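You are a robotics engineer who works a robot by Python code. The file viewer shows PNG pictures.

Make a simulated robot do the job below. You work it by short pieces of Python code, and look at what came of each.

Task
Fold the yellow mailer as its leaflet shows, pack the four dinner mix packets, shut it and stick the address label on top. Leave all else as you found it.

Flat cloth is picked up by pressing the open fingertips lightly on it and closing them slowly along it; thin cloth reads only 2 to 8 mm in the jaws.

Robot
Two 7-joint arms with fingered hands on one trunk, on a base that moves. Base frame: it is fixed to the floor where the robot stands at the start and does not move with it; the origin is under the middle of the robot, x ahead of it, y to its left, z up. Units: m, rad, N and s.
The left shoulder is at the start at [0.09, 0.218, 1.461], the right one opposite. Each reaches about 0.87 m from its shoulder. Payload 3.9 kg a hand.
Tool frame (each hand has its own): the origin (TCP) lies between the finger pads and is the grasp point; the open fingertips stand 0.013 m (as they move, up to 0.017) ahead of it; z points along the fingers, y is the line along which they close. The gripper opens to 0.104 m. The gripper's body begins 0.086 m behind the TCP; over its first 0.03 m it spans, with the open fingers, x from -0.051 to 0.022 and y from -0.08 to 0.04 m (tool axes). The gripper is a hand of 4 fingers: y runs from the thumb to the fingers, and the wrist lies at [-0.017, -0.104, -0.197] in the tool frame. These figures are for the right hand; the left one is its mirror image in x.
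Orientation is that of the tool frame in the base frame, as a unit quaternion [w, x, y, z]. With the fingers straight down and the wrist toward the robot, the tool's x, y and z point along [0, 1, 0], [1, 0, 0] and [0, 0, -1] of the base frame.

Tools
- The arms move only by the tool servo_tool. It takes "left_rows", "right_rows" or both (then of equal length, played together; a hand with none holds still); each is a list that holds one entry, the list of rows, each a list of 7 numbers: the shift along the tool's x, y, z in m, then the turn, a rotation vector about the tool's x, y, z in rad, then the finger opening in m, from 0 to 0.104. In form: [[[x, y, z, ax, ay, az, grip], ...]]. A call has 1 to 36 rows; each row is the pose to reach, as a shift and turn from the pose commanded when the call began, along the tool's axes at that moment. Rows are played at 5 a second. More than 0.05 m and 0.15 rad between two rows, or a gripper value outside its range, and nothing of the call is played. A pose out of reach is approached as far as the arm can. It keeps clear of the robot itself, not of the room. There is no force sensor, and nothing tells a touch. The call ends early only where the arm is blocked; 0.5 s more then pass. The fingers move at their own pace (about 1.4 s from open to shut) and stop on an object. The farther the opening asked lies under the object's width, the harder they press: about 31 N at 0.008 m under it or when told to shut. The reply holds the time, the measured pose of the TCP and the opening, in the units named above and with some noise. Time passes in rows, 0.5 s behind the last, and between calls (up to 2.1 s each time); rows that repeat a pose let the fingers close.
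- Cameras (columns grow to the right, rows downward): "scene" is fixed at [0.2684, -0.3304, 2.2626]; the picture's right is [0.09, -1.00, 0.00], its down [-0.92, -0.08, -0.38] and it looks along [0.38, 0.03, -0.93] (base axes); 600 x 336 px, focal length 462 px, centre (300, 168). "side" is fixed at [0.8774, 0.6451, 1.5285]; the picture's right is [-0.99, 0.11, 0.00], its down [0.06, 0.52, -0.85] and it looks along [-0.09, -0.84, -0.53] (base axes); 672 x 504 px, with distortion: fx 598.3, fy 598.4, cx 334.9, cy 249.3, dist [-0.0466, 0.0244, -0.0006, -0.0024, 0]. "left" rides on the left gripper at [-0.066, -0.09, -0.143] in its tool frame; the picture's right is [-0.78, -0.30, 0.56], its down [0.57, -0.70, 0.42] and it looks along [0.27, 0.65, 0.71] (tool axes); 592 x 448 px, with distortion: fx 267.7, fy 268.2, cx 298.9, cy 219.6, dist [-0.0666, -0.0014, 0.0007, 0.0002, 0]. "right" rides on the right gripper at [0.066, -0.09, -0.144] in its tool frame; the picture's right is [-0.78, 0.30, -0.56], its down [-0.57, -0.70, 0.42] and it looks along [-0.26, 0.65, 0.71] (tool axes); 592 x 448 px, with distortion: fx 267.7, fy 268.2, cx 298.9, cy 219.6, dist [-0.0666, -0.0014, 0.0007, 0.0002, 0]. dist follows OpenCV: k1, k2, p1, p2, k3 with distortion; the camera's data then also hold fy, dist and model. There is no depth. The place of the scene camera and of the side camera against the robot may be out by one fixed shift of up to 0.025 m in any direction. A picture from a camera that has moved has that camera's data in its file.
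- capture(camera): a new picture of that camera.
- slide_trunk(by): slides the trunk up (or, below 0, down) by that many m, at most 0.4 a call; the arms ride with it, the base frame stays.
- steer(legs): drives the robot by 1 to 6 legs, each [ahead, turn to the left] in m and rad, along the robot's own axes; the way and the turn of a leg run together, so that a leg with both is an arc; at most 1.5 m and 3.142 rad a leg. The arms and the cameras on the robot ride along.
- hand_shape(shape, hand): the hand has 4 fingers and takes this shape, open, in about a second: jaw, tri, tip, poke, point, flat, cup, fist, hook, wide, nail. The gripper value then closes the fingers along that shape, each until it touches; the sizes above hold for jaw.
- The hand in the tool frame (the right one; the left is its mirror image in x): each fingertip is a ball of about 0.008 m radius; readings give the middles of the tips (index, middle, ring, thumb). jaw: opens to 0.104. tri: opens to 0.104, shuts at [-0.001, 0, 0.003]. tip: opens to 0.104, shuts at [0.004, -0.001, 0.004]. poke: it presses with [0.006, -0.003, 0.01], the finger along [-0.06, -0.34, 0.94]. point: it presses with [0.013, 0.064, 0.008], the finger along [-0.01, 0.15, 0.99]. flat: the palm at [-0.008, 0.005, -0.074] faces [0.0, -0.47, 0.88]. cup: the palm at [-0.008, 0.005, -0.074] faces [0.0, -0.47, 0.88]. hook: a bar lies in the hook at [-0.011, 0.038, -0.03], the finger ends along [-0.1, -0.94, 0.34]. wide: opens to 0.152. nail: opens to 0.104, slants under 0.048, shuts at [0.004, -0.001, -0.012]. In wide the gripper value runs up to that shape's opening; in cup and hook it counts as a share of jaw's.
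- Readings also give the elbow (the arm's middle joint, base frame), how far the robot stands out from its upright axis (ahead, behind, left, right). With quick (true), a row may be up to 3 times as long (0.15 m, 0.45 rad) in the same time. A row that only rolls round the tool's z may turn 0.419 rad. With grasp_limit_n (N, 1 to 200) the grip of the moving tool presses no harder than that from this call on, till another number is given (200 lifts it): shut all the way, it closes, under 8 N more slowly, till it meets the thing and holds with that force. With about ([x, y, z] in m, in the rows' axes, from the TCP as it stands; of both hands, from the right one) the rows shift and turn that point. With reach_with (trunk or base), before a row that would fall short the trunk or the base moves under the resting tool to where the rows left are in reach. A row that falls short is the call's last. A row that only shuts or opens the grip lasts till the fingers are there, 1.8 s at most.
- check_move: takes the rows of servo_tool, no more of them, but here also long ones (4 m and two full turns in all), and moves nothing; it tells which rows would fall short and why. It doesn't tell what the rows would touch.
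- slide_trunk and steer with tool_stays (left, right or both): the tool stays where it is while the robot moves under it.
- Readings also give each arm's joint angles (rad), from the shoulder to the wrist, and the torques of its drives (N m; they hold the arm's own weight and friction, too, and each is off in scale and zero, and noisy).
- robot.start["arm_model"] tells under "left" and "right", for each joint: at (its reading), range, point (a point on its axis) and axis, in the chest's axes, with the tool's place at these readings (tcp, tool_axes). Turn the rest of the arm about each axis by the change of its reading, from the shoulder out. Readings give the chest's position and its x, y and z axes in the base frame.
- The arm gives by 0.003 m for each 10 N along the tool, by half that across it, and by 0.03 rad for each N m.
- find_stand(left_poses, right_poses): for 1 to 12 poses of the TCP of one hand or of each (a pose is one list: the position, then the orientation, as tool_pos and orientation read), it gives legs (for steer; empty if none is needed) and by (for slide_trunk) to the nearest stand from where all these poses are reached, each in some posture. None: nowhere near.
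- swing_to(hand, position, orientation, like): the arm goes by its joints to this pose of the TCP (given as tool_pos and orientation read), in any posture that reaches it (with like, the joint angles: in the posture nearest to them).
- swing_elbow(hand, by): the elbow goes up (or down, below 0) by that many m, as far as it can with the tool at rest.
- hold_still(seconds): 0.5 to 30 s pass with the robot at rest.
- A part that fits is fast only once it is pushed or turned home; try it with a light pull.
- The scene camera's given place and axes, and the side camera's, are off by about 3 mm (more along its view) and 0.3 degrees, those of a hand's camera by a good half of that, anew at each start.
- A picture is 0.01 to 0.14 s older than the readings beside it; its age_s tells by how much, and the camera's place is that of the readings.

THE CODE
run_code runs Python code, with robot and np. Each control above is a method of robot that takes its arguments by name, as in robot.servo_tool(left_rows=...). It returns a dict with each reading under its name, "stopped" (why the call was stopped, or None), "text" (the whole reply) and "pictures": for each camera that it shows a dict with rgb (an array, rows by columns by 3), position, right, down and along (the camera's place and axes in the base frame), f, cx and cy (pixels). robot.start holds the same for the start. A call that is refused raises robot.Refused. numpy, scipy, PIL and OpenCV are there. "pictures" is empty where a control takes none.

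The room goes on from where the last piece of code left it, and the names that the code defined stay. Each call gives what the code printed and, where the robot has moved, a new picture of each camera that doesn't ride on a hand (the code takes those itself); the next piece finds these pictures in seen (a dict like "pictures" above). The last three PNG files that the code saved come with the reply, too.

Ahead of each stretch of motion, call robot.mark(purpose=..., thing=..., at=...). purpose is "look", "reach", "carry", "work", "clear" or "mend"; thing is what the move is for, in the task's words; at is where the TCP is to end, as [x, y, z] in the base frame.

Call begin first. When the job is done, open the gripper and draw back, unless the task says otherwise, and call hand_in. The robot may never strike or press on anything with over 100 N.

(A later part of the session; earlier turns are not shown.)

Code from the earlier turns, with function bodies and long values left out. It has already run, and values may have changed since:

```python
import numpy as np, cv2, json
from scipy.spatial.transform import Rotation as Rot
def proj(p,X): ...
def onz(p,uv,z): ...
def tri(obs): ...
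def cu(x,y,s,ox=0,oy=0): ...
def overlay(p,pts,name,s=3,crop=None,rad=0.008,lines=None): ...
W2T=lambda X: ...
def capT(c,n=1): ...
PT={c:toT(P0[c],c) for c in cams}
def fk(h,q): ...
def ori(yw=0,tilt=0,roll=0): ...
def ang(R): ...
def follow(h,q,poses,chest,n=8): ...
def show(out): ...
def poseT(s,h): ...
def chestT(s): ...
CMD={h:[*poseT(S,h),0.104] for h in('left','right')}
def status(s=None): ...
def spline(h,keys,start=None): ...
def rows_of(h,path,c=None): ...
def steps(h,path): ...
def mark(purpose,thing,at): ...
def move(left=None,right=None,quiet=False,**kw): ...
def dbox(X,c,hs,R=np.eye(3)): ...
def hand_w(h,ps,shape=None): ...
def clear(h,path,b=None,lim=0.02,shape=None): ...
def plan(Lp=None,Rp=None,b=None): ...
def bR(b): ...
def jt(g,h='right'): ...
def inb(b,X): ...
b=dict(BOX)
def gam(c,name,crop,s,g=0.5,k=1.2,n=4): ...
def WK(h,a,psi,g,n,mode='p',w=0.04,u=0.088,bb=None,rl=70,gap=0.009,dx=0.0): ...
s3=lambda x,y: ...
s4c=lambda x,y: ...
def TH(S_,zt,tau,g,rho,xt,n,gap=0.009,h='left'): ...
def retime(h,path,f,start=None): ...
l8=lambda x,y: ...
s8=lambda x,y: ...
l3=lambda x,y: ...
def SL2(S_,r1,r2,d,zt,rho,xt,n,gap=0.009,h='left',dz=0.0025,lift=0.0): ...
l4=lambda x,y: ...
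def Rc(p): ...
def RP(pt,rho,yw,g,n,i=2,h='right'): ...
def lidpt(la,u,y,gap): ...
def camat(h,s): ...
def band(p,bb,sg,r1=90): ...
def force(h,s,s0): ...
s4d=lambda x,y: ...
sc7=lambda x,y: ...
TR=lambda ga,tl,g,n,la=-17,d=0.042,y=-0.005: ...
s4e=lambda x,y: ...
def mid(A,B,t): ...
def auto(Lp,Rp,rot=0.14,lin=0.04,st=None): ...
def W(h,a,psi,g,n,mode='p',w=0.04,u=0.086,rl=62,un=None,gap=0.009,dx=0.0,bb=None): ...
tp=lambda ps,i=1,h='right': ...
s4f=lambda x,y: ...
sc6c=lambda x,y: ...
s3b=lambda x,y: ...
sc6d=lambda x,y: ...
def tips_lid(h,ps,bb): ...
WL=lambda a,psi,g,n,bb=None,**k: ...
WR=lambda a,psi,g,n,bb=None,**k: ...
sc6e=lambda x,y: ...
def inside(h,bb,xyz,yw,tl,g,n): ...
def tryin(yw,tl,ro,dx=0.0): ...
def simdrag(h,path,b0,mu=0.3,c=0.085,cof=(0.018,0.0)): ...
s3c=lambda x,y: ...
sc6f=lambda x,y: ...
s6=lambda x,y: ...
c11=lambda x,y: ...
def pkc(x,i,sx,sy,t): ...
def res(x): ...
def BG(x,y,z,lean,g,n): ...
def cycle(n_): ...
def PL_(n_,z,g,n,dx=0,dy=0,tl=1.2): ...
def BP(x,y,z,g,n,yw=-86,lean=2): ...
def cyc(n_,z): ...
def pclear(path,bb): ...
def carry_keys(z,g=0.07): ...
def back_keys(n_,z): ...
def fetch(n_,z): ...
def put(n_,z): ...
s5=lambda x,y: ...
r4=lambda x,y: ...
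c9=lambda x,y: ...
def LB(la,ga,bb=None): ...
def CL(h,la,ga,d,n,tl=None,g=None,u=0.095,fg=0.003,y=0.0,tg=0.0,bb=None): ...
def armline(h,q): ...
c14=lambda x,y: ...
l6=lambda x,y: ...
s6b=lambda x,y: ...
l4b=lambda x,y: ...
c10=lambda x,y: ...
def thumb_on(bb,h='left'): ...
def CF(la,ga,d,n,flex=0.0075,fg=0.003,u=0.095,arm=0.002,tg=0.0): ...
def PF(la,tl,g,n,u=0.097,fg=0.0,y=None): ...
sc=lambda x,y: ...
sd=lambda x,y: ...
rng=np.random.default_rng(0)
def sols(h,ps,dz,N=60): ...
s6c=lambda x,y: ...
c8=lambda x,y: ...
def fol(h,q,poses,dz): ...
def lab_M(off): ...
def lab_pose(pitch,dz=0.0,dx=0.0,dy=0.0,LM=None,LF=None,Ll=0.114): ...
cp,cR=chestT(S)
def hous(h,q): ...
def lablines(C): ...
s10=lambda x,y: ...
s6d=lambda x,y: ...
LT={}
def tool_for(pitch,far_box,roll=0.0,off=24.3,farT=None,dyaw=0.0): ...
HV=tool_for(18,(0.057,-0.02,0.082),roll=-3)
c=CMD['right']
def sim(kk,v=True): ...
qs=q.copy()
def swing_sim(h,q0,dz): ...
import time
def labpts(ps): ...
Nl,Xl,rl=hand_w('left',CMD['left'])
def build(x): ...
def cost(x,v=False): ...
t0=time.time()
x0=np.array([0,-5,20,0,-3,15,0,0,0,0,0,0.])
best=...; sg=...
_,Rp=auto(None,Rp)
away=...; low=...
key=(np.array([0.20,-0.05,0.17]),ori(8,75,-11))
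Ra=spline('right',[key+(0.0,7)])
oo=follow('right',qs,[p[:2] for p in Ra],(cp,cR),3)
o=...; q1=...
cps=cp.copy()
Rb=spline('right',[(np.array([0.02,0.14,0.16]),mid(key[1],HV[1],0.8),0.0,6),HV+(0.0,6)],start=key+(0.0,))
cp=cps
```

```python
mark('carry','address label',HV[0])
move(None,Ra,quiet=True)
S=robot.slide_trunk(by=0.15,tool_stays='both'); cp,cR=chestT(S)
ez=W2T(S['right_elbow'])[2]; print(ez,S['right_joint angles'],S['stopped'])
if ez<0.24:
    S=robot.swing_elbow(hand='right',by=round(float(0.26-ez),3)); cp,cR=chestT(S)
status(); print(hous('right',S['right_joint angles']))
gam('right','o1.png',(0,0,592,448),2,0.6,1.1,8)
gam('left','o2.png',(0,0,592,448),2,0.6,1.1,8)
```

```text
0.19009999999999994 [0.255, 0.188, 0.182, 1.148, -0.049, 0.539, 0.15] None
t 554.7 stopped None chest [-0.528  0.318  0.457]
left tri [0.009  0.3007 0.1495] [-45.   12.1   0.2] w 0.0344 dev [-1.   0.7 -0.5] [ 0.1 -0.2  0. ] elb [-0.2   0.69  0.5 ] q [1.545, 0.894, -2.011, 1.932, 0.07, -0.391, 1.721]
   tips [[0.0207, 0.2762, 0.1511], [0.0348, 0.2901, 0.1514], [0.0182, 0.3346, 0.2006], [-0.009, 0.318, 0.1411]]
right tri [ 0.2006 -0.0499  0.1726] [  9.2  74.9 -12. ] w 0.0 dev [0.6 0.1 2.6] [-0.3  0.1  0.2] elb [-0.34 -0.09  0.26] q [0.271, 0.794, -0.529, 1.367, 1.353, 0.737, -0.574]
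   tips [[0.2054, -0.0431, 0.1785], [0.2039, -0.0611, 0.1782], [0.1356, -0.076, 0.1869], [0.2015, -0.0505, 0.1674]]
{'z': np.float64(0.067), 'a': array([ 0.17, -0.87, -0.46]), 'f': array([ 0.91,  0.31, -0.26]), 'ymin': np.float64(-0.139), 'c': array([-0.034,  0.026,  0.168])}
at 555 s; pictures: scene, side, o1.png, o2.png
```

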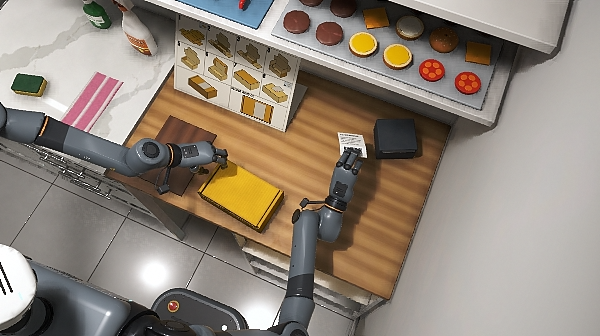

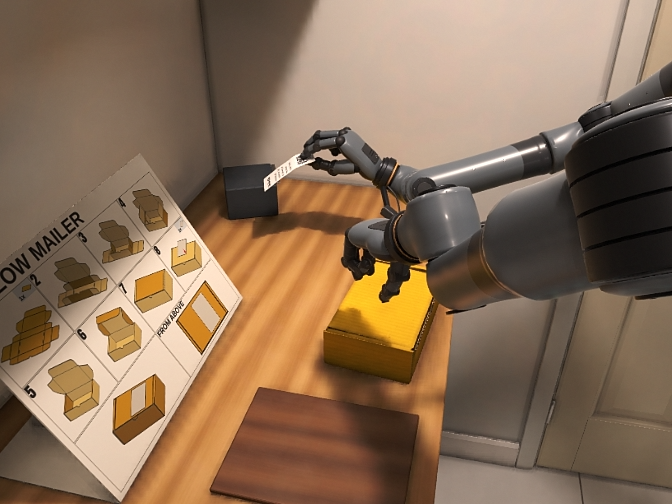

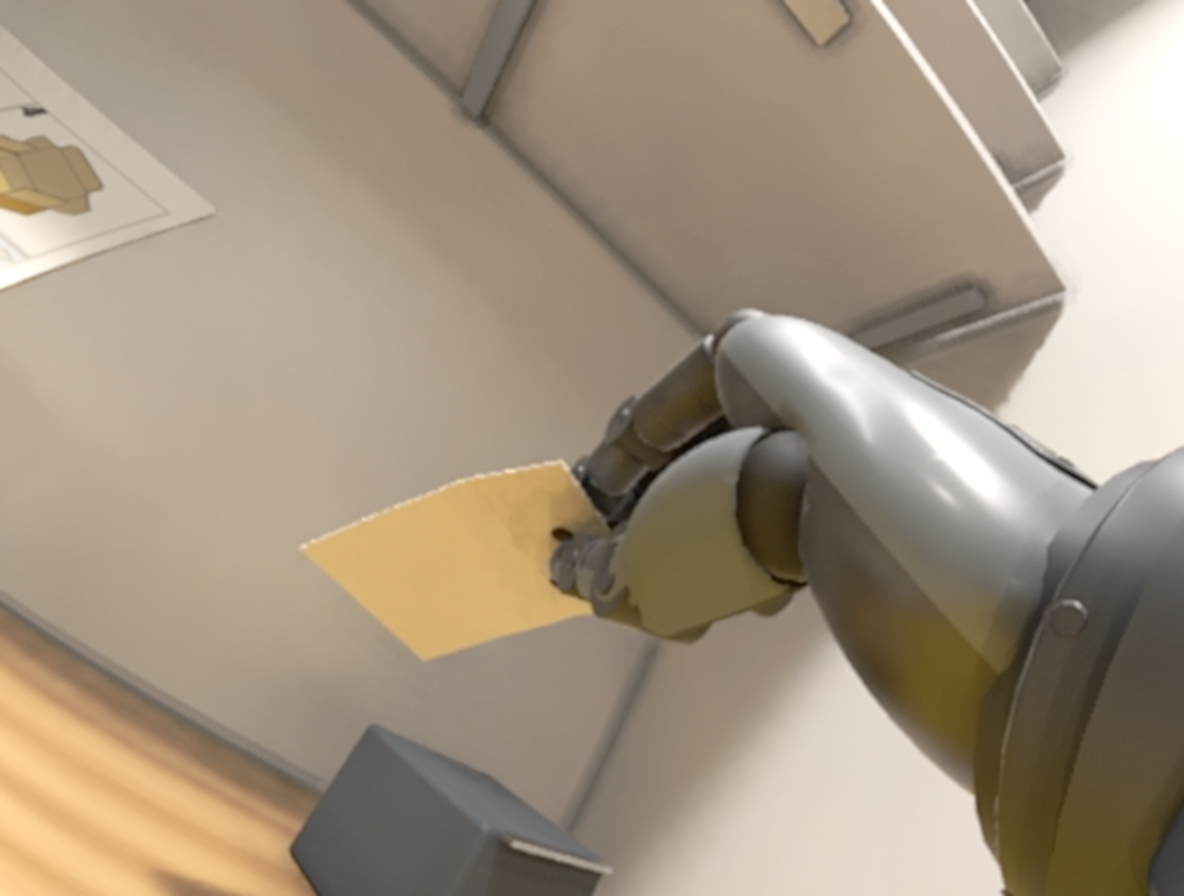

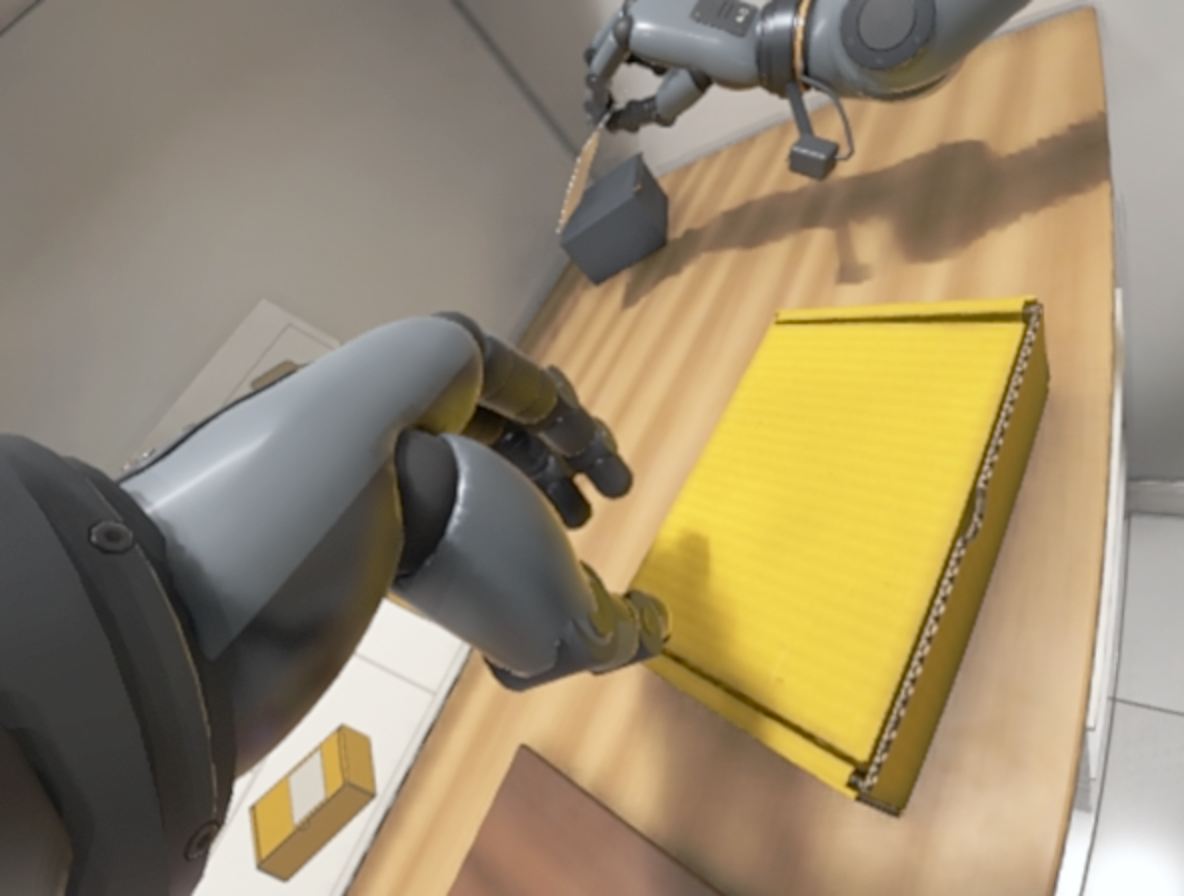

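```python
gam('side','o1.png',(245,120,365,210),9,0.8,1.0,16); gam('scene','o2.png',(325,120,385,180),15,1.0,1.0,16); gam('right','o3.png',(140,215,320,345),6,0.8,1.0,12)
```

```text
at 555 s; pictures: o1.png, o2.png, o3.png
```

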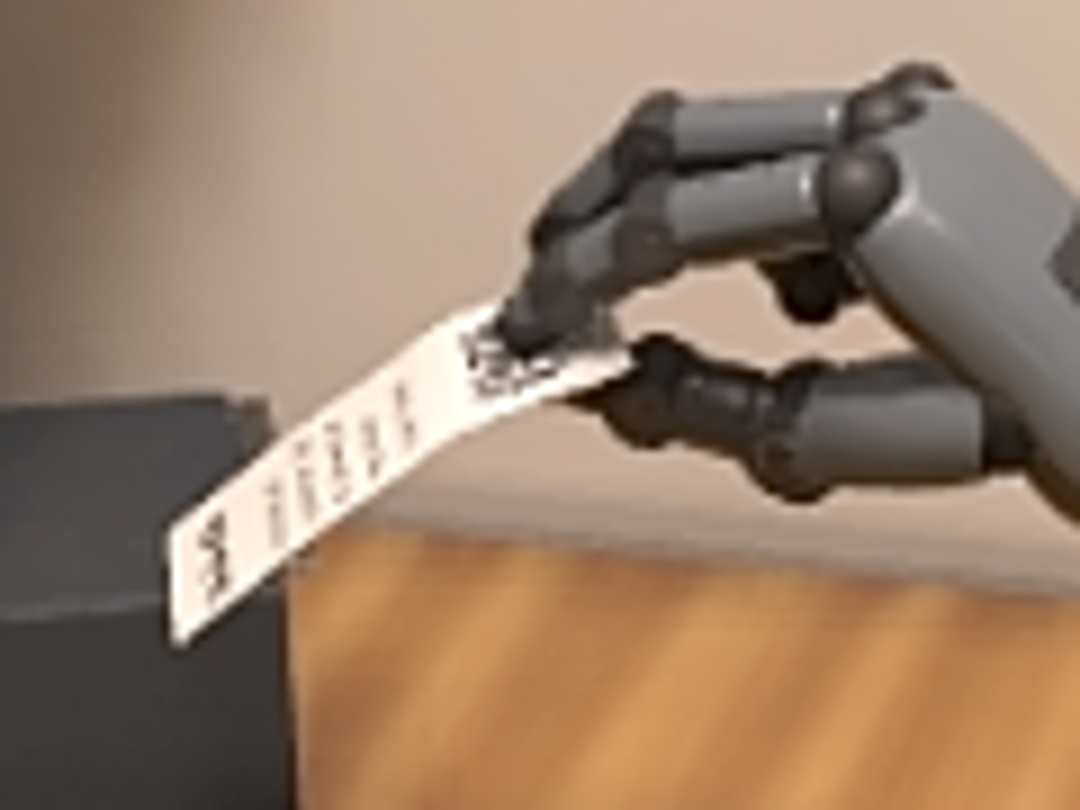

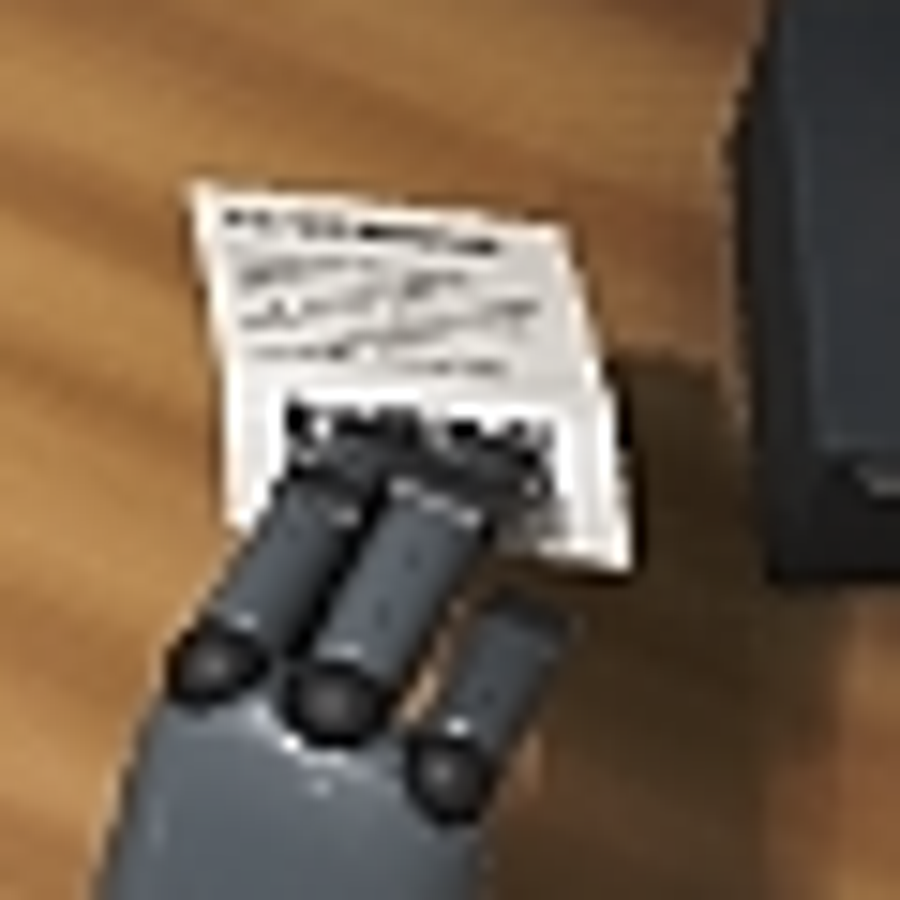

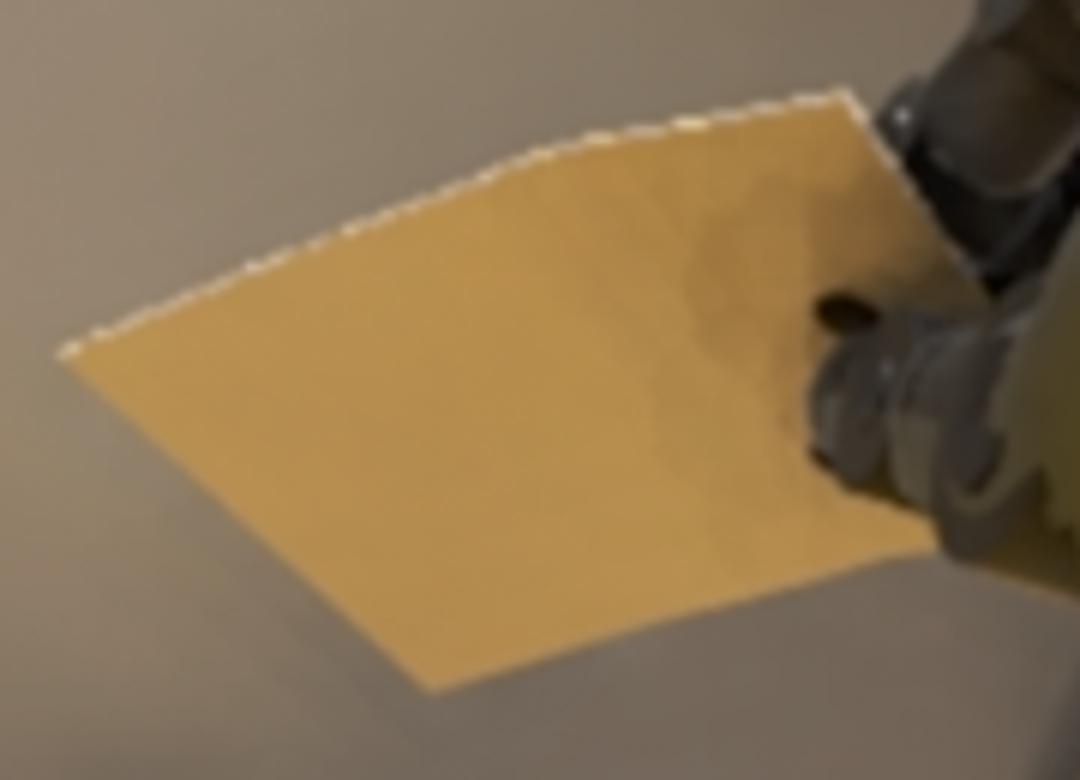

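```python
s9=lambda x,y: cu(x,y,9,245,120); c15=lambda x,y: cu(x,y,15,325,120); r6=lambda x,y: cu(x,y,6,140,215)
pt,Rt=poseT(S,'right')
for k,obs in [('BL',[(PT['right'],r6(56,354)),(PT['scene'],c15(187,178)),(PT['side'],s9(176,648))]),('BR',[(PT['right'],r6(433,696)),(PT['scene'],c15(565,228)),(PT['side'],s9(168,530))]),('FL',[(PT['right'],r6(846,90)),(PT['scene'],c15(226,524)),(PT['side'],s9(636,366))])]:
    X,r=tri(obs); LT[k]=Rt.T@(X-pt); print(k,X.round(4),np.round(r,1).tolist(),'tool',LT[k].round(4))
e1=LT['BL']-LT['BR']; e2=LT['BL']-LT['FL']; print(np.linalg.norm(e1),np.linalg.norm(e2),np.degrees(np.arctan2(-e1[2],e1[0])),np.degrees(np.arctan2(e2[0],e2[2])),np.degrees(np.arcsin(e1[1]/np.linalg.norm(e1))))
def tool2(chord,far_box,dyaw=0):
    """far edge level and along the box's y; chord (near edge to far edge) pitched down by that many degrees"""
    l_=LT['BL']-LT['BR']; l_/=np.linalg.norm(l_); a_=LT['BL']-LT['FL']; a_=a_-l_*(a_@l_); a_/=np.linalg.norm(a_); M=np.c_[a_,l_,np.cross(a_,l_)]
    R=bR(b)@Rot.from_euler('ZY',[dyaw,chord],degrees=True).as_matrix()@M.T
    return np.array([b['x'],b['y'],0])+bR(b)@np.array(far_box)-R@((LT['BL']+LT['BR'])/2),R
HV=tool2(30,(0.057,-0.02,0.078)); print(HV[0].round(4),ang(HV[1]),{k:inb(b,HV[0]+HV[1]@v).round(4) for k,v in LT.items()})
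c=CMD['right']
Rp=spline('right',[(np.array([0.02,0.13,0.165]),mid(c[1],HV[1],0.8),0.0,7),HV+(0.0,6)]); _,Rp=auto(None,Rp)
plan(None,Rp,b)
Nl,Xl,rl=hand_w('left',CMD['left'])
for o,p_ in zip(follow('right',np.array(S['right_joint angles']),[p[:2] for p in Rp],(cp,cR),2),Rp):
    X=labpts(p_); print(o['P'][5].round(2),hous('right',o['q'])['z'],'label z',X[:,2].min().round(3),'to left hand',(np.linalg.norm(X[:,None]-Xl[None],axis=2)-rl).min().round(3))
```

```text
BL [0.2668 0.0212 0.1267] [[-1.5, -0.6], [0.2, 0.3], [-0.3, -0.4]] tool [ 0.0762 -0.0243  0.0717]
BR [ 0.2927 -0.0507  0.1171] [[-0.1, -0.4], [0.1, 0.0], [0.1, 0.2]] tool [ 0.0061 -0.0299  0.1031]
FL [ 0.176  -0.0194  0.1814] [[-0.4, -1.4], [0.3, 0.2], [-0.1, 0.2]] tool [ 0.0289  0.0034 -0.0277]
0.07705021393428979 0.11349980752955106 24.133724870462245 25.449913047487094 4.186499245021883
[-0.034   0.205   0.1304] [  7.6  73.7 -38.6] {'BL': array([0.057 , 0.0185, 0.078 ]), 'BR': array([ 0.057 , -0.0585,  0.078 ]), 'FL': array([-0.0413,  0.018 ,  0.1347])}
right n 14 steps [0.039 0.061]
  err 0.000 ymin -0.09 marg 0.53
  q [-0.18  0.22 -0.82  1.82  1.16  1.31 -1.62] err 0.000 elb [-0.48  0.06  0.17] wr [-0.23  0.29  0.08] ymin 0.06 marg 0.62 j2
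every row is in reach
right 
  right near: F 17mm(cam@5), SR 19mm(wrist@4)
  hand-hand (np.float64(0.059), 'ipip', 'ipip', 10)
[-0.03 -0.05  0.12] 0.063 label z 0.114 to left hand 0.298
[-0.05 -0.02  0.12] 0.06 label z 0.114 to left hand 0.27
[-0.07  0.02  0.12] 0.059 label z 0.114 to left hand 0.235
[-0.1   0.06  0.12] 0.058 label z 0.113 to left hand 0.199
[-0.13  0.1   0.12] 0.058 label z 0.113 to left hand 0.165
[-0.15  0.14  0.12] 0.057 label z 0.113 to left hand 0.133
[-0.17  0.17  0.11] 0.056 label z 0.112 to left hand 0.106
[-0.19  0.2   0.11] 0.054 label z 0.111 to left hand 0.089
[-0.2   0.22  0.11] 0.05 label z 0.107 to left hand 0.079
[-0.21  0.24  0.1 ] 0.043 label z 0.101 to left hand 0.07
[-0.22  0.26  0.09] 0.035 label z 0.093 to left hand 0.059
[-0.23  0.27  0.08] 0.027 label z 0.086 to left hand 0.053
[-0.23  0.28  0.08] 0.021 label z 0.08 to left hand 0.052
[-0.23  0.29  0.08] 0.019 label z 0.078 to left hand 0.053
at 555 s; pictures: scene, side
```

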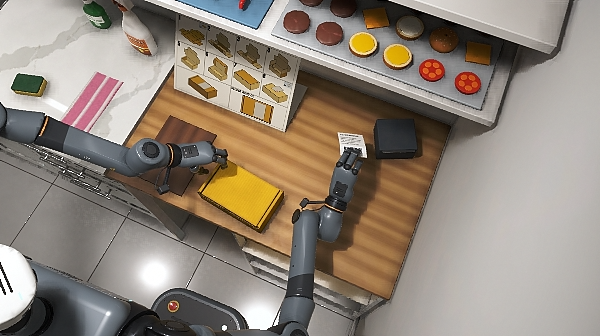

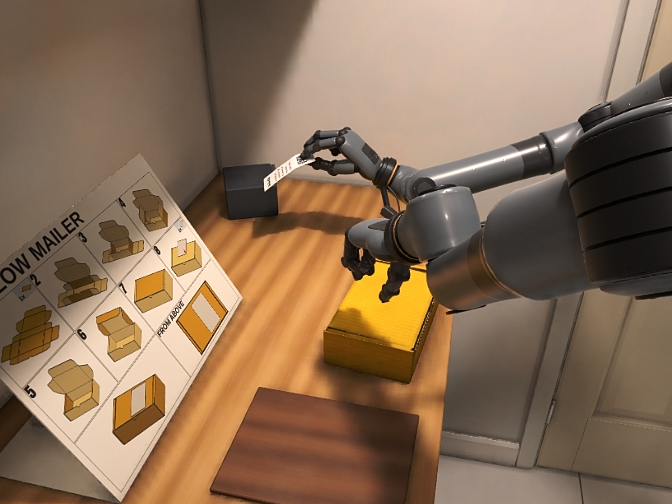

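```python
status()
c=CMD['right']; q=np.array(S['right_joint angles'])
Rp=spline('right',[(np.array([0.0,0.11,0.18]),mid(c[1],HV[1],0.8),0.0,7),HV+(0.0,7)]); _,Rp=auto(None,Rp)
clear('right',Rp,b,0.05); print(steps('right',Rp))
bc=np.array([b['x'],b['y'],0.033])
for o,p_ in zip(follow('right',q,[p[:2] for p in Rp],(cp,cR),2),Rp):
    r_=fk('right',o['q']); P=r_[2]@cR.T+cp; a=(r_[3]@cR.T)[5]
    X=np.array([P[5]-0.06*a,P[5]-0.085*a,P[5]+0.02*a]); d=(dbox(X,bc,(0.071,0.11,0.033),bR(b))-[0.04,0.027,0.048]).min()
    L_=labpts(p_); print(P[5].round(2),'housing z',hous('right',o['q'])['z'],'to box %.3f'%d,'label z',L_[:,2].min().round(3),'to left',(np.linalg.norm(L_[:,None]-Xl[None],axis=2)-rl).min().round(3))
print(robot.check_move(right_rows=[rows_of('right',Rp)])['text'][:40])
```

```text
t 554.7 stopped None chest [-0.528  0.318  0.457]
left tri [0.009  0.3007 0.1495] [-45.   12.1   0.2] w 0.0344 dev [-1.   0.7 -0.5] [ 0.1 -0.2  0. ] elb [-0.2   0.69  0.5 ] q [1.545, 0.894, -2.011, 1.932, 0.07, -0.391, 1.721]
   tips [[0.0207, 0.2762, 0.1511], [0.0348, 0.2901, 0.1514], [0.0182, 0.3346, 0.2006], [-0.009, 0.318, 0.1411]]
right tri [ 0.2006 -0.0499  0.1726] [  9.2  74.9 -12. ] w 0.0 dev [0.6 0.1 2.6] [-0.3  0.1  0.2] elb [-0.34 -0.09  0.26] q [0.271, 0.794, -0.529, 1.367, 1.353, 0.737, -0.574]
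   tips [[0.2054, -0.0431, 0.1785], [0.2039, -0.0611, 0.1782], [0.1356, -0.076, 0.1869], [0.2015, -0.0505, 0.1674]]
  right near: lid 25mm(tm@14), eFR 32mm(cam@3), eBR 49mm(cam@2), SR 28mm(cam@3), rR 28mm(cam@3), IR 29mm(cam@3), wR 32mm(cam@3), F 21mm(tm@14), tuck 25mm(tm@14)
(np.float64(0.03905920301701809), 0.06023557289644261)
[-0.03 -0.05  0.12] housing z 0.063 to box 0.100 label z 0.115 to left 0.298
[-0.05 -0.02  0.12] housing z 0.063 to box 0.093 label z 0.117 to left 0.271
[-0.08  0.01  0.12] housing z 0.063 to box 0.080 label z 0.118 to left 0.238
[-0.11  0.05  0.13] housing z 0.065 to box 0.050 label z 0.12 to left 0.206
[-0.14  0.08  0.13] housing z 0.067 to box 0.034 label z 0.122 to left 0.176
[-0.17  0.12  0.13] housing z 0.069 to box 0.042 label z 0.124 to left 0.149
[-0.19  0.15  0.13] housing z 0.07 to box 0.064 label z 0.126 to left 0.126
[-0.21  0.18  0.13] housing z 0.069 to box 0.079 label z 0.126 to left 0.11
[-0.21  0.2   0.12] housing z 0.066 to box 0.087 label z 0.123 to left 0.096
[-0.22  0.22  0.12] housing z 0.058 to box 0.093 label z 0.116 to left 0.082
[-0.22  0.24  0.11] housing z 0.049 to box 0.098 label z 0.107 to left 0.069
[-0.23  0.26  0.1 ] housing z 0.038 to box 0.103 label z 0.097 to left 0.058
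[-0.23  0.28  0.09] housing z 0.028 to box 0.107 label z 0.087 to left 0.053
[-0.23  0.29  0.08] housing z 0.021 to box 0.111 label z 0.081 to left 0.052
[-0.23  0.29  0.08] housing z 0.019 to box 0.112 label z 0.078 to left 0.053
every row is in reach
right fingertips a
at 555 s; pictures: scene, side
```

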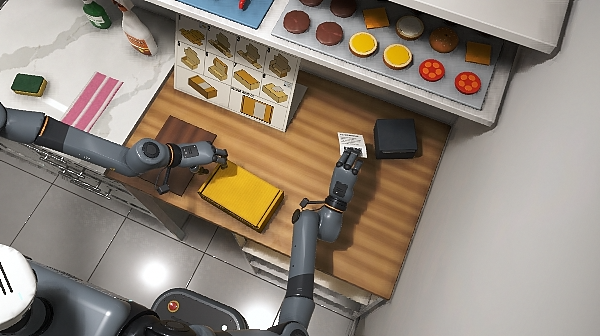

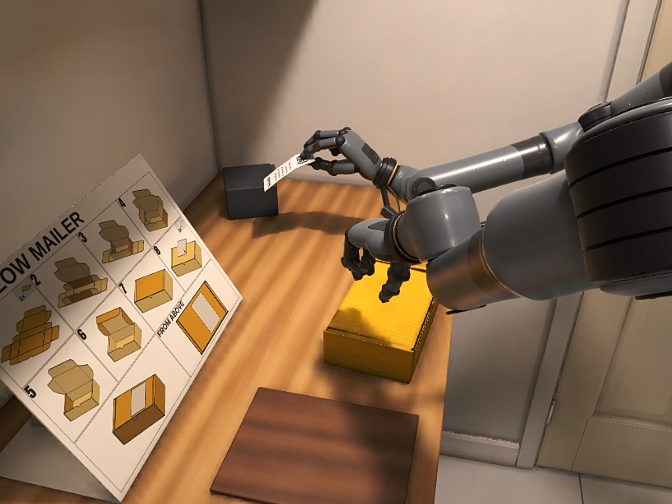

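```python
mark('carry','address label',HV[0])
move(None,Rp)
def tgt_lines(z=0.066):
    P=lambda x,y: np.array([b['x'],b['y'],0])+bR(b)@np.array([x,y,z])
    return [[P(0.057,0.018),P(0.057,-0.058),P(-0.057,-0.058),P(-0.057,0.018),P(0.057,0.018)]]
def lv(cam,name,crop,s,g=0.7,k=1.1,pts=[]):
    p=capT(cam,10); PT[cam]=p; q_=dict(p); q_['rgb']=np.clip((p['rgb']/255.)**g*255*k,0,255).astype(np.uint8)
    overlay(q_,pts,name,s,crop,rad=0.003,lines=tgt_lines())
pt,Rt=poseT(S,'right'); pts=[pt+Rt@v for v in LT.values()]
lv('left','o1.png',(260,100,592,420),3,pts=pts); lv('scene','o2.png',(185,145,305,255),8,pts=pts); lv('right','o3.png',(0,100,400,448),3,pts=pts)
```

```text
t 558.1 stopped None chest [-0.528  0.319  0.457]
left tri [0.0091 0.301  0.1496] [-45.   12.1   0.2] w 0.0344 dev [-0.9  1.  -0.4] [ 0.1 -0.2  0. ] elb [-0.2   0.69  0.5 ] q [1.543, 0.892, -2.009, 1.93, 0.07, -0.391, 1.721]
   tips [[0.0209, 0.2765, 0.1512], [0.035, 0.2904, 0.1515], [0.0183, 0.3348, 0.2007], [-0.0089, 0.3182, 0.1412]]
right tri [-0.0336  0.2058  0.1316] [  8.3  73.3 -39. ] w 0.0 dev [0.4 0.8 1.2] [-0.2  0.3  0.2] elb [-0.48  0.05  0.17] q [-0.175, 0.227, -0.827, 1.831, 1.168, 1.309, -1.627]
   tips [[-0.026, 0.2103, 0.1367], [-0.0355, 0.1951, 0.1387], [-0.1029, 0.2138, 0.1476], [-0.0333, 0.2042, 0.1266]]
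at 558 s; pictures: scene, side, o1.png, o2.png, o3.png
```

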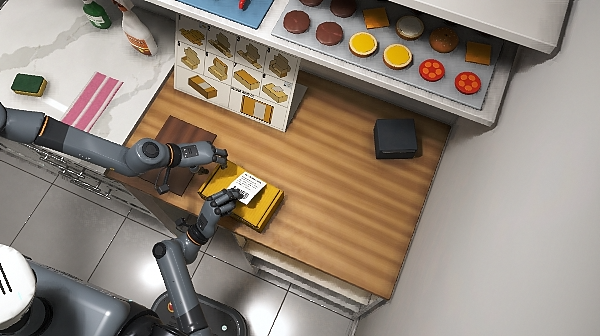

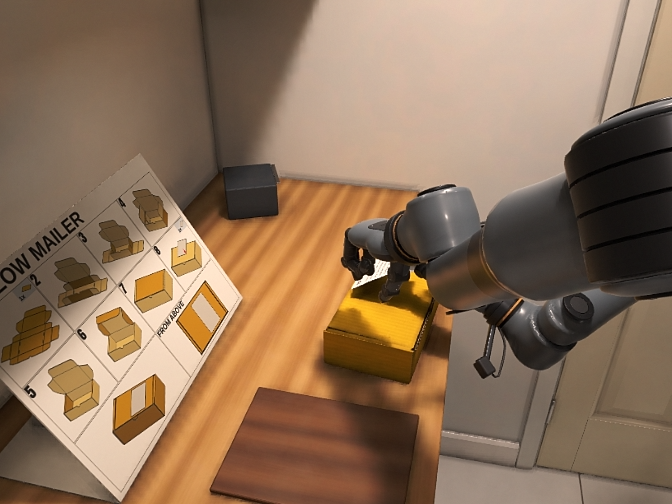

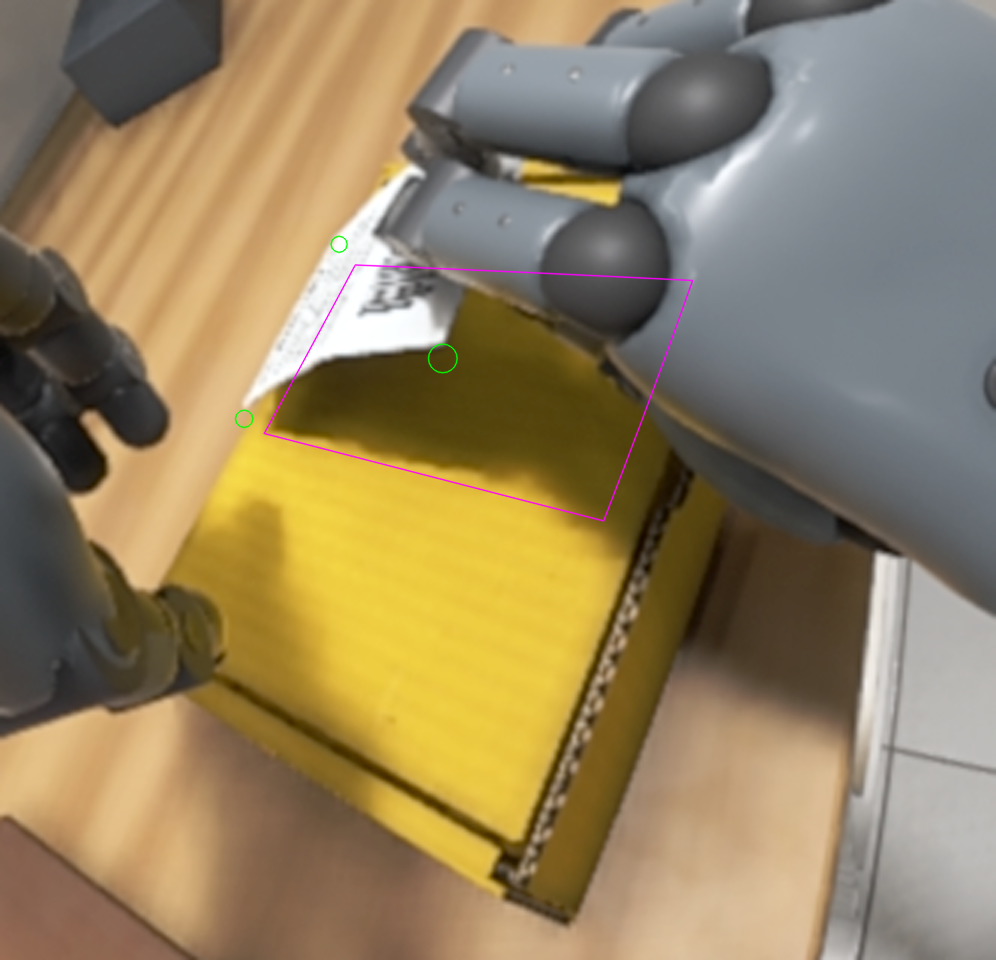

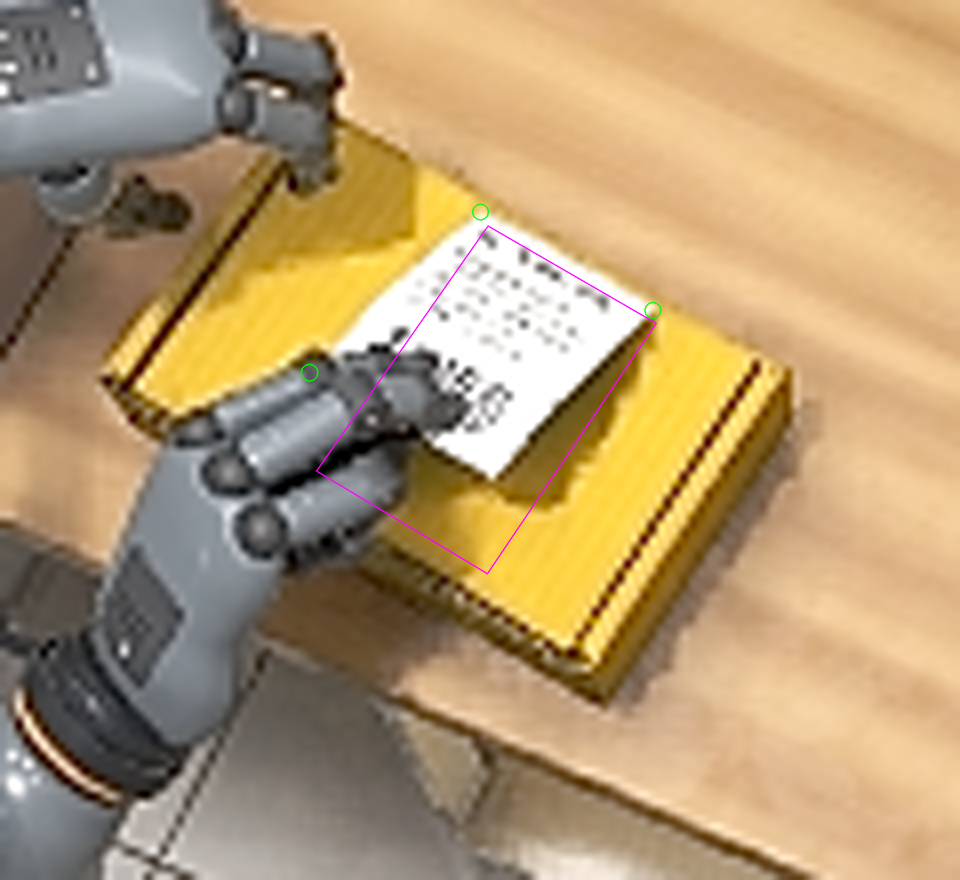

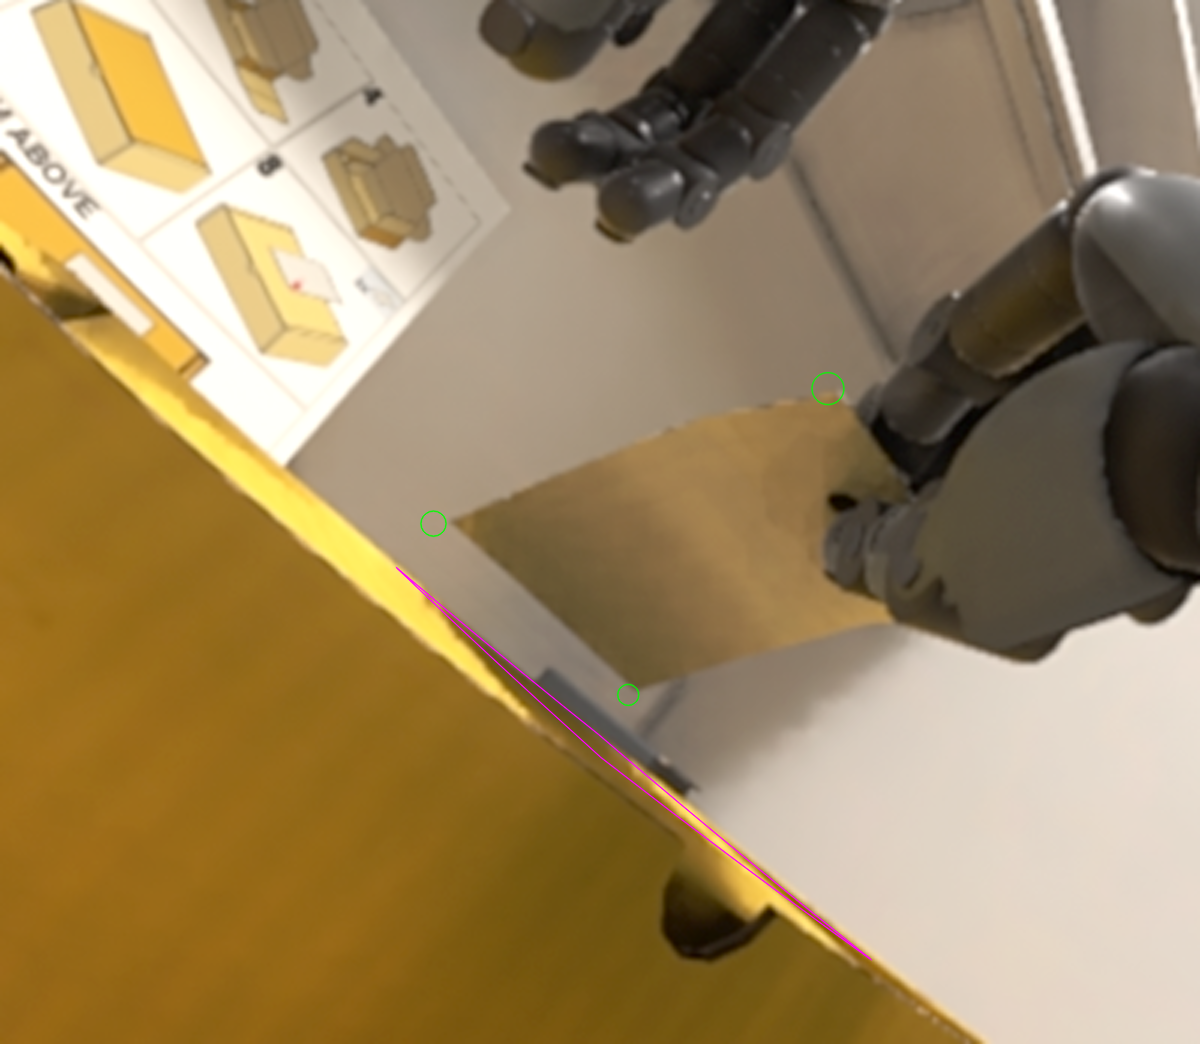

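```python
l3=lambda x,y: cu(x,y,3,260,100); r3=lambda x,y: cu(x,y,3,0,100); c8b=lambda x,y: cu(x,y,8,185,145)
for k,obs in [('BL',[(PT['left'],l3(244,405)),(PT['right'],r3(452,522)),(PT['scene'],c8b(483,215))]),('BR',[(PT['right'],r3(641,688)),(PT['scene'],c8b(655,314))]),('FL',[(PT['left'],l3(445,342)),(PT['right'],r3(840,394))])]:
    X,r=tri(obs); print(k,inb(b,X).round(4),np.round(r,1).tolist())
print('FR',inb(b,onz(PT['scene'],c8b(495,480),0.136)).round(4),'TCP',inb(b,poseT(S,'right')[0]).round(4),'cmd',inb(b,CMD['right'][0]).round(4))
for uv in[(165,578),(385,167)]: print('lid back',inb(b,onz(PT['left'],l3(*uv),0.066)).round(4))
for uv in[(640,530),(522,843)]: print('lid front',inb(b,onz(PT['left'],l3(*uv),0.063)).round(4))
for uv in[(450,178),(750,345)]: print('lid back scene',inb(b,onz(PT['scene'],c8b(*uv),0.066)).round(4))
c=CMD['right']; Bp=lambda x,y,z: np.array([b['x'],b['y'],0])+bR(b)@np.array([x,y,z])
for z in(0.100,0.096,0.092):
  for dp in(0,4):
    R=Rot.from_rotvec(bR(b)[:,1]*np.radians(dp)).as_matrix()@c[1]; print(z,dp,end=' '); clear('right',[(Bp(-0.037,-0.02,z),R,0.0),(Bp(-0.037,-0.02,z),R,0.016)],b,0.015)
```

```text
BL [0.0557 0.0166 0.082 ] [[0.3, 0.5], [0.6, -0.2], [0.1, -0.1]]
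BR [ 0.0558 -0.0595  0.0822] [[0.4, 0.7], [-0.1, -0.2]]
FL [-0.0411  0.0158  0.1374] [[-0.0, 0.0], [0.0, 0.0]]
FR [-0.0404 -0.0597  0.136 ] TCP [-0.0283 -0.0189  0.1316] cmd [-0.0285 -0.0198  0.1304]
lid back [0.0648 0.0787 0.066 ]
lid back [ 0.0675 -0.1087  0.066 ]
lid front [-0.0647  0.0168  0.063 ]
lid front [-0.0658  0.0954  0.063 ]
lid back scene [0.0658 0.0411 0.066 ]
lid back scene [ 0.0678 -0.093   0.066 ]
0.1 0   right near: F -1mm(tm@0), lid 3mm(td@1), tuck 3mm(td@1)
0.1 4   right near: F 2mm(tm@1), lid 4mm(td@1), tuck 4mm(td@1)
0.096 0   right near: F -1mm(tm@0), lid -1mm(td@1), tuck -1mm(td@1)
0.096 4   right near: F -0mm(td@1), lid 0mm(td@1), tuck 0mm(td@1)
0.092 0   right near: F -2mm(td@1), lid -5mm(td@1), tuck -5mm(td@1)
0.092 4   right near: F -3mm(td@1), lid -4mm(td@1), tuck -4mm(td@1)
at 558 s; pictures: none, as the robot has not moved
```

```python
Rlow=Rot.from_rotvec(bR(b)[:,1]*np.radians(2)).as_matrix()@c[1]
rk=[(Bp(-0.0267,-0.0183,0.1145),c[1],0.0,3),(Bp(-0.035,-0.0183,0.098),Rlow,0.0,3)]
Rp=spline('right',rk)
tt=np.array(S['left_fingertips'][3]); print(tt,jt(0.035,'left')[3])
def LT_(x,y,z,n,R,g=0.035): return (Bp(x,y,z)-R@jt(g,'left')[3],R,g,n)
for yw,tl in[(-45,12),(-52,10)]:
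    RL=ori(yw,tl)
    Lp=spline('left',[LT_(0.046,-0.012,0.105,6,RL),LT_(0.044,-0.02,0.080,2,RL),LT_(0.044,-0.02,0.0715,2,RL)])
    plan(Lp,Rp,b)
```

```text
[-0.0005 -0.0261  0.003 ] [-0.         -0.0255      0.00232692]
left n 10 steps [0.03 0.  ]
  err 0.000 ymin 0.26 marg 0.56
  q [ 1.44  0.38 -1.97  1.4   0.19 -0.36  1.72] err 0.000 elb [-0.16  0.56  0.43] wr [-0.03  0.29  0.25] ymin 0.26 marg 0.60 j3
right n 10 steps [0.008 0.017]
  err 0.000 ymin 0.06 marg 0.61
  q [-0.17  0.21 -0.84  1.74  1.17  1.34 -1.57] err 0.000 elb [-0.48  0.06  0.17] wr [-0.24  0.29  0.05] ymin 0.06 marg 0.61 j2
every row is in reach
left 
  left near: lid -2mm(ttip@9), B 11mm(itip@9)
  right near: F -2mm(tm@4), lid 4mm(tm@4), tuck 4mm(tm@4)
  hand-hand (np.float64(0.029), 'tm', 'itip', 8)
left n 10 steps [0.03  0.031]
  err 0.000 ymin 0.26 marg 0.52
  q [ 1.49  0.37 -2.02  1.35  0.24 -0.21  1.65] err 0.000 elb [-0.16  0.56  0.44] wr [-0.02  0.29  0.25] ymin 0.26 marg 0.55 j3
right n 10 steps [0.008 0.017]
  err 0.000 ymin 0.06 marg 0.61
  q [-0.17  0.21 -0.84  1.74  1.17  1.34 -1.57] err 0.000 elb [-0.48  0.06  0.17] wr [-0.24  0.29  0.05] ymin 0.06 marg 0.61 j2
every row is in reach
left 
  left near: lid -2mm(ttip@9), B 7mm(itip@9)
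  right near: F -2mm(tm@4), lid 4mm(tm@4), tuck 4mm(tm@4)
  hand-hand (np.float64(0.033), 'tm', 'itip', 9)
at 558 s; pictures: scene, side
```

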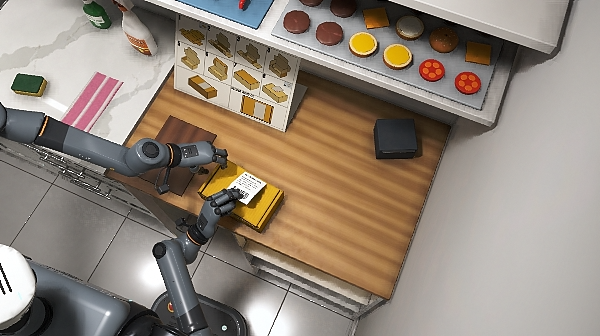

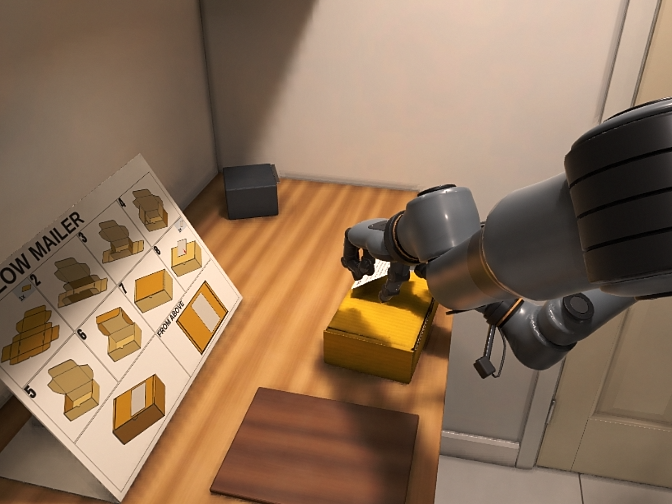

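```python
ql=np.array(S['left_joint angles']); r_=fk('left',ql); P=r_[2]@cR.T+cp; a=(r_[3]@cR.T)[5]
for s_ in(1,-1): X=P[5]-s_*0.098*a; print(s_,X.round(3),proj(PT['side'],X)[0].round(0))
def harm(h,q,s_):
    r_=fk(h,np.array(q,float)); P=r_[2]@cR.T+cp; a=(r_[3]@cR.T)[5]*s_; c1=P[5]-0.06*a
    return np.array([c1,P[5]-0.085*a]+[c1+(P[4]-c1)*t for t in(0.2,0.4,0.6)]),np.array([0.04,0.027,0.038,0.038,0.038])
def armgap(Lp,Rp,s_):
    ol=follow('left',np.array(S['left_joint angles']),[p[:2] for p in Lp],(cp,cR),2); orr=follow('right',np.array(S['right_joint angles']),[p[:2] for p in Rp],(cp,cR),2); out=[]
    for j in range(max(len(Lp),len(Rp))):
        jl,jr=min(j,len(Lp)-1),min(j,len(Rp)-1); A_,ra=harm('left',ol[jl]['q'],s_); B_,rb=harm('right',orr[jr]['q'],1)
        _,Hl,hl_=hand_w('left',Lp[jl]); _,Hr,hr_=hand_w('right',Rp[jr])
        f=lambda A,a,B,b_:(np.linalg.norm(A[:,None]-B[None],axis=2)-a[:,None]-b_[None]).min()
        out.append((f(A_,ra,np.vstack([Hr,B_]),np.r_[hr_,rb]),f(Hl,hl_,B_,rb),(dbox(A_,bc,(0.071,0.11,0.033),bR(b))-ra).min()))
    print('left forearm-right, left hand-right forearm, left forearm-box',np.min(out,0).round(3))
RL=ori(-45,12); Lp=spline('left',[LT_(0.046,-0.012,0.105,6,RL),LT_(0.044,-0.02,0.080,2,RL),LT_(0.044,-0.02,0.0715,2,RL)])
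for s_ in(1,-1): armgap(Lp,Rp,s_)
```

```text
1 [-0.046  0.357  0.393] [422. 136.]
-1 [-0.115  0.468  0.247] [466. 311.]
left forearm-right, left hand-right forearm, left forearm-box [0.105 0.138 0.188]
left forearm-right, left hand-right forearm, left forearm-box [0.05  0.138 0.093]
at 558 s; pictures: none, as the robot has not moved
```

```python
HS=-1
Lp=spline('left',[LT_(0.046,-0.008,0.112,6,RL),LT_(0.044,-0.02,0.087,3,RL)])
mark('carry','address label',Rp[-1][0])
move(Lp,Rp)
lv('left','o1.png',(220,100,552,420),3); lv('scene','o2.png',(185,145,305,255),8); lv('right','o3.png',(0,100,400,448),3)
```

```text
t 560.4 stopped None chest [-0.528  0.318  0.459]
left tri [0.0535 0.1793 0.0948] [-45.   12.1   0.2] w 0.0344 dev [-1.7  1.1  0.2] [ 0.1 -0.2  0. ] elb [-0.16  0.57  0.44] q [1.473, 0.408, -1.969, 1.443, 0.211, -0.375, 1.714]
   tips [[0.0653, 0.1548, 0.0964], [0.0794, 0.1687, 0.0967], [0.0627, 0.2132, 0.1459], [0.0356, 0.1966, 0.0864]]
right tri [-0.0415  0.2081  0.0993] [  7.5  71.5 -38.4] w 0.0 dev [-1.3  0.8  1.3] [-0.5  0.2  0.1] elb [-0.48  0.06  0.17] q [-0.166, 0.215, -0.846, 1.735, 1.175, 1.347, -1.576]
   tips [[-0.0337, 0.2126, 0.1041], [-0.0432, 0.1973, 0.1064], [-0.1102, 0.2163, 0.1175], [-0.0413, 0.2065, 0.0943]]
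at 560 s; pictures: scene, side, o1.png, o2.png, o3.png
```

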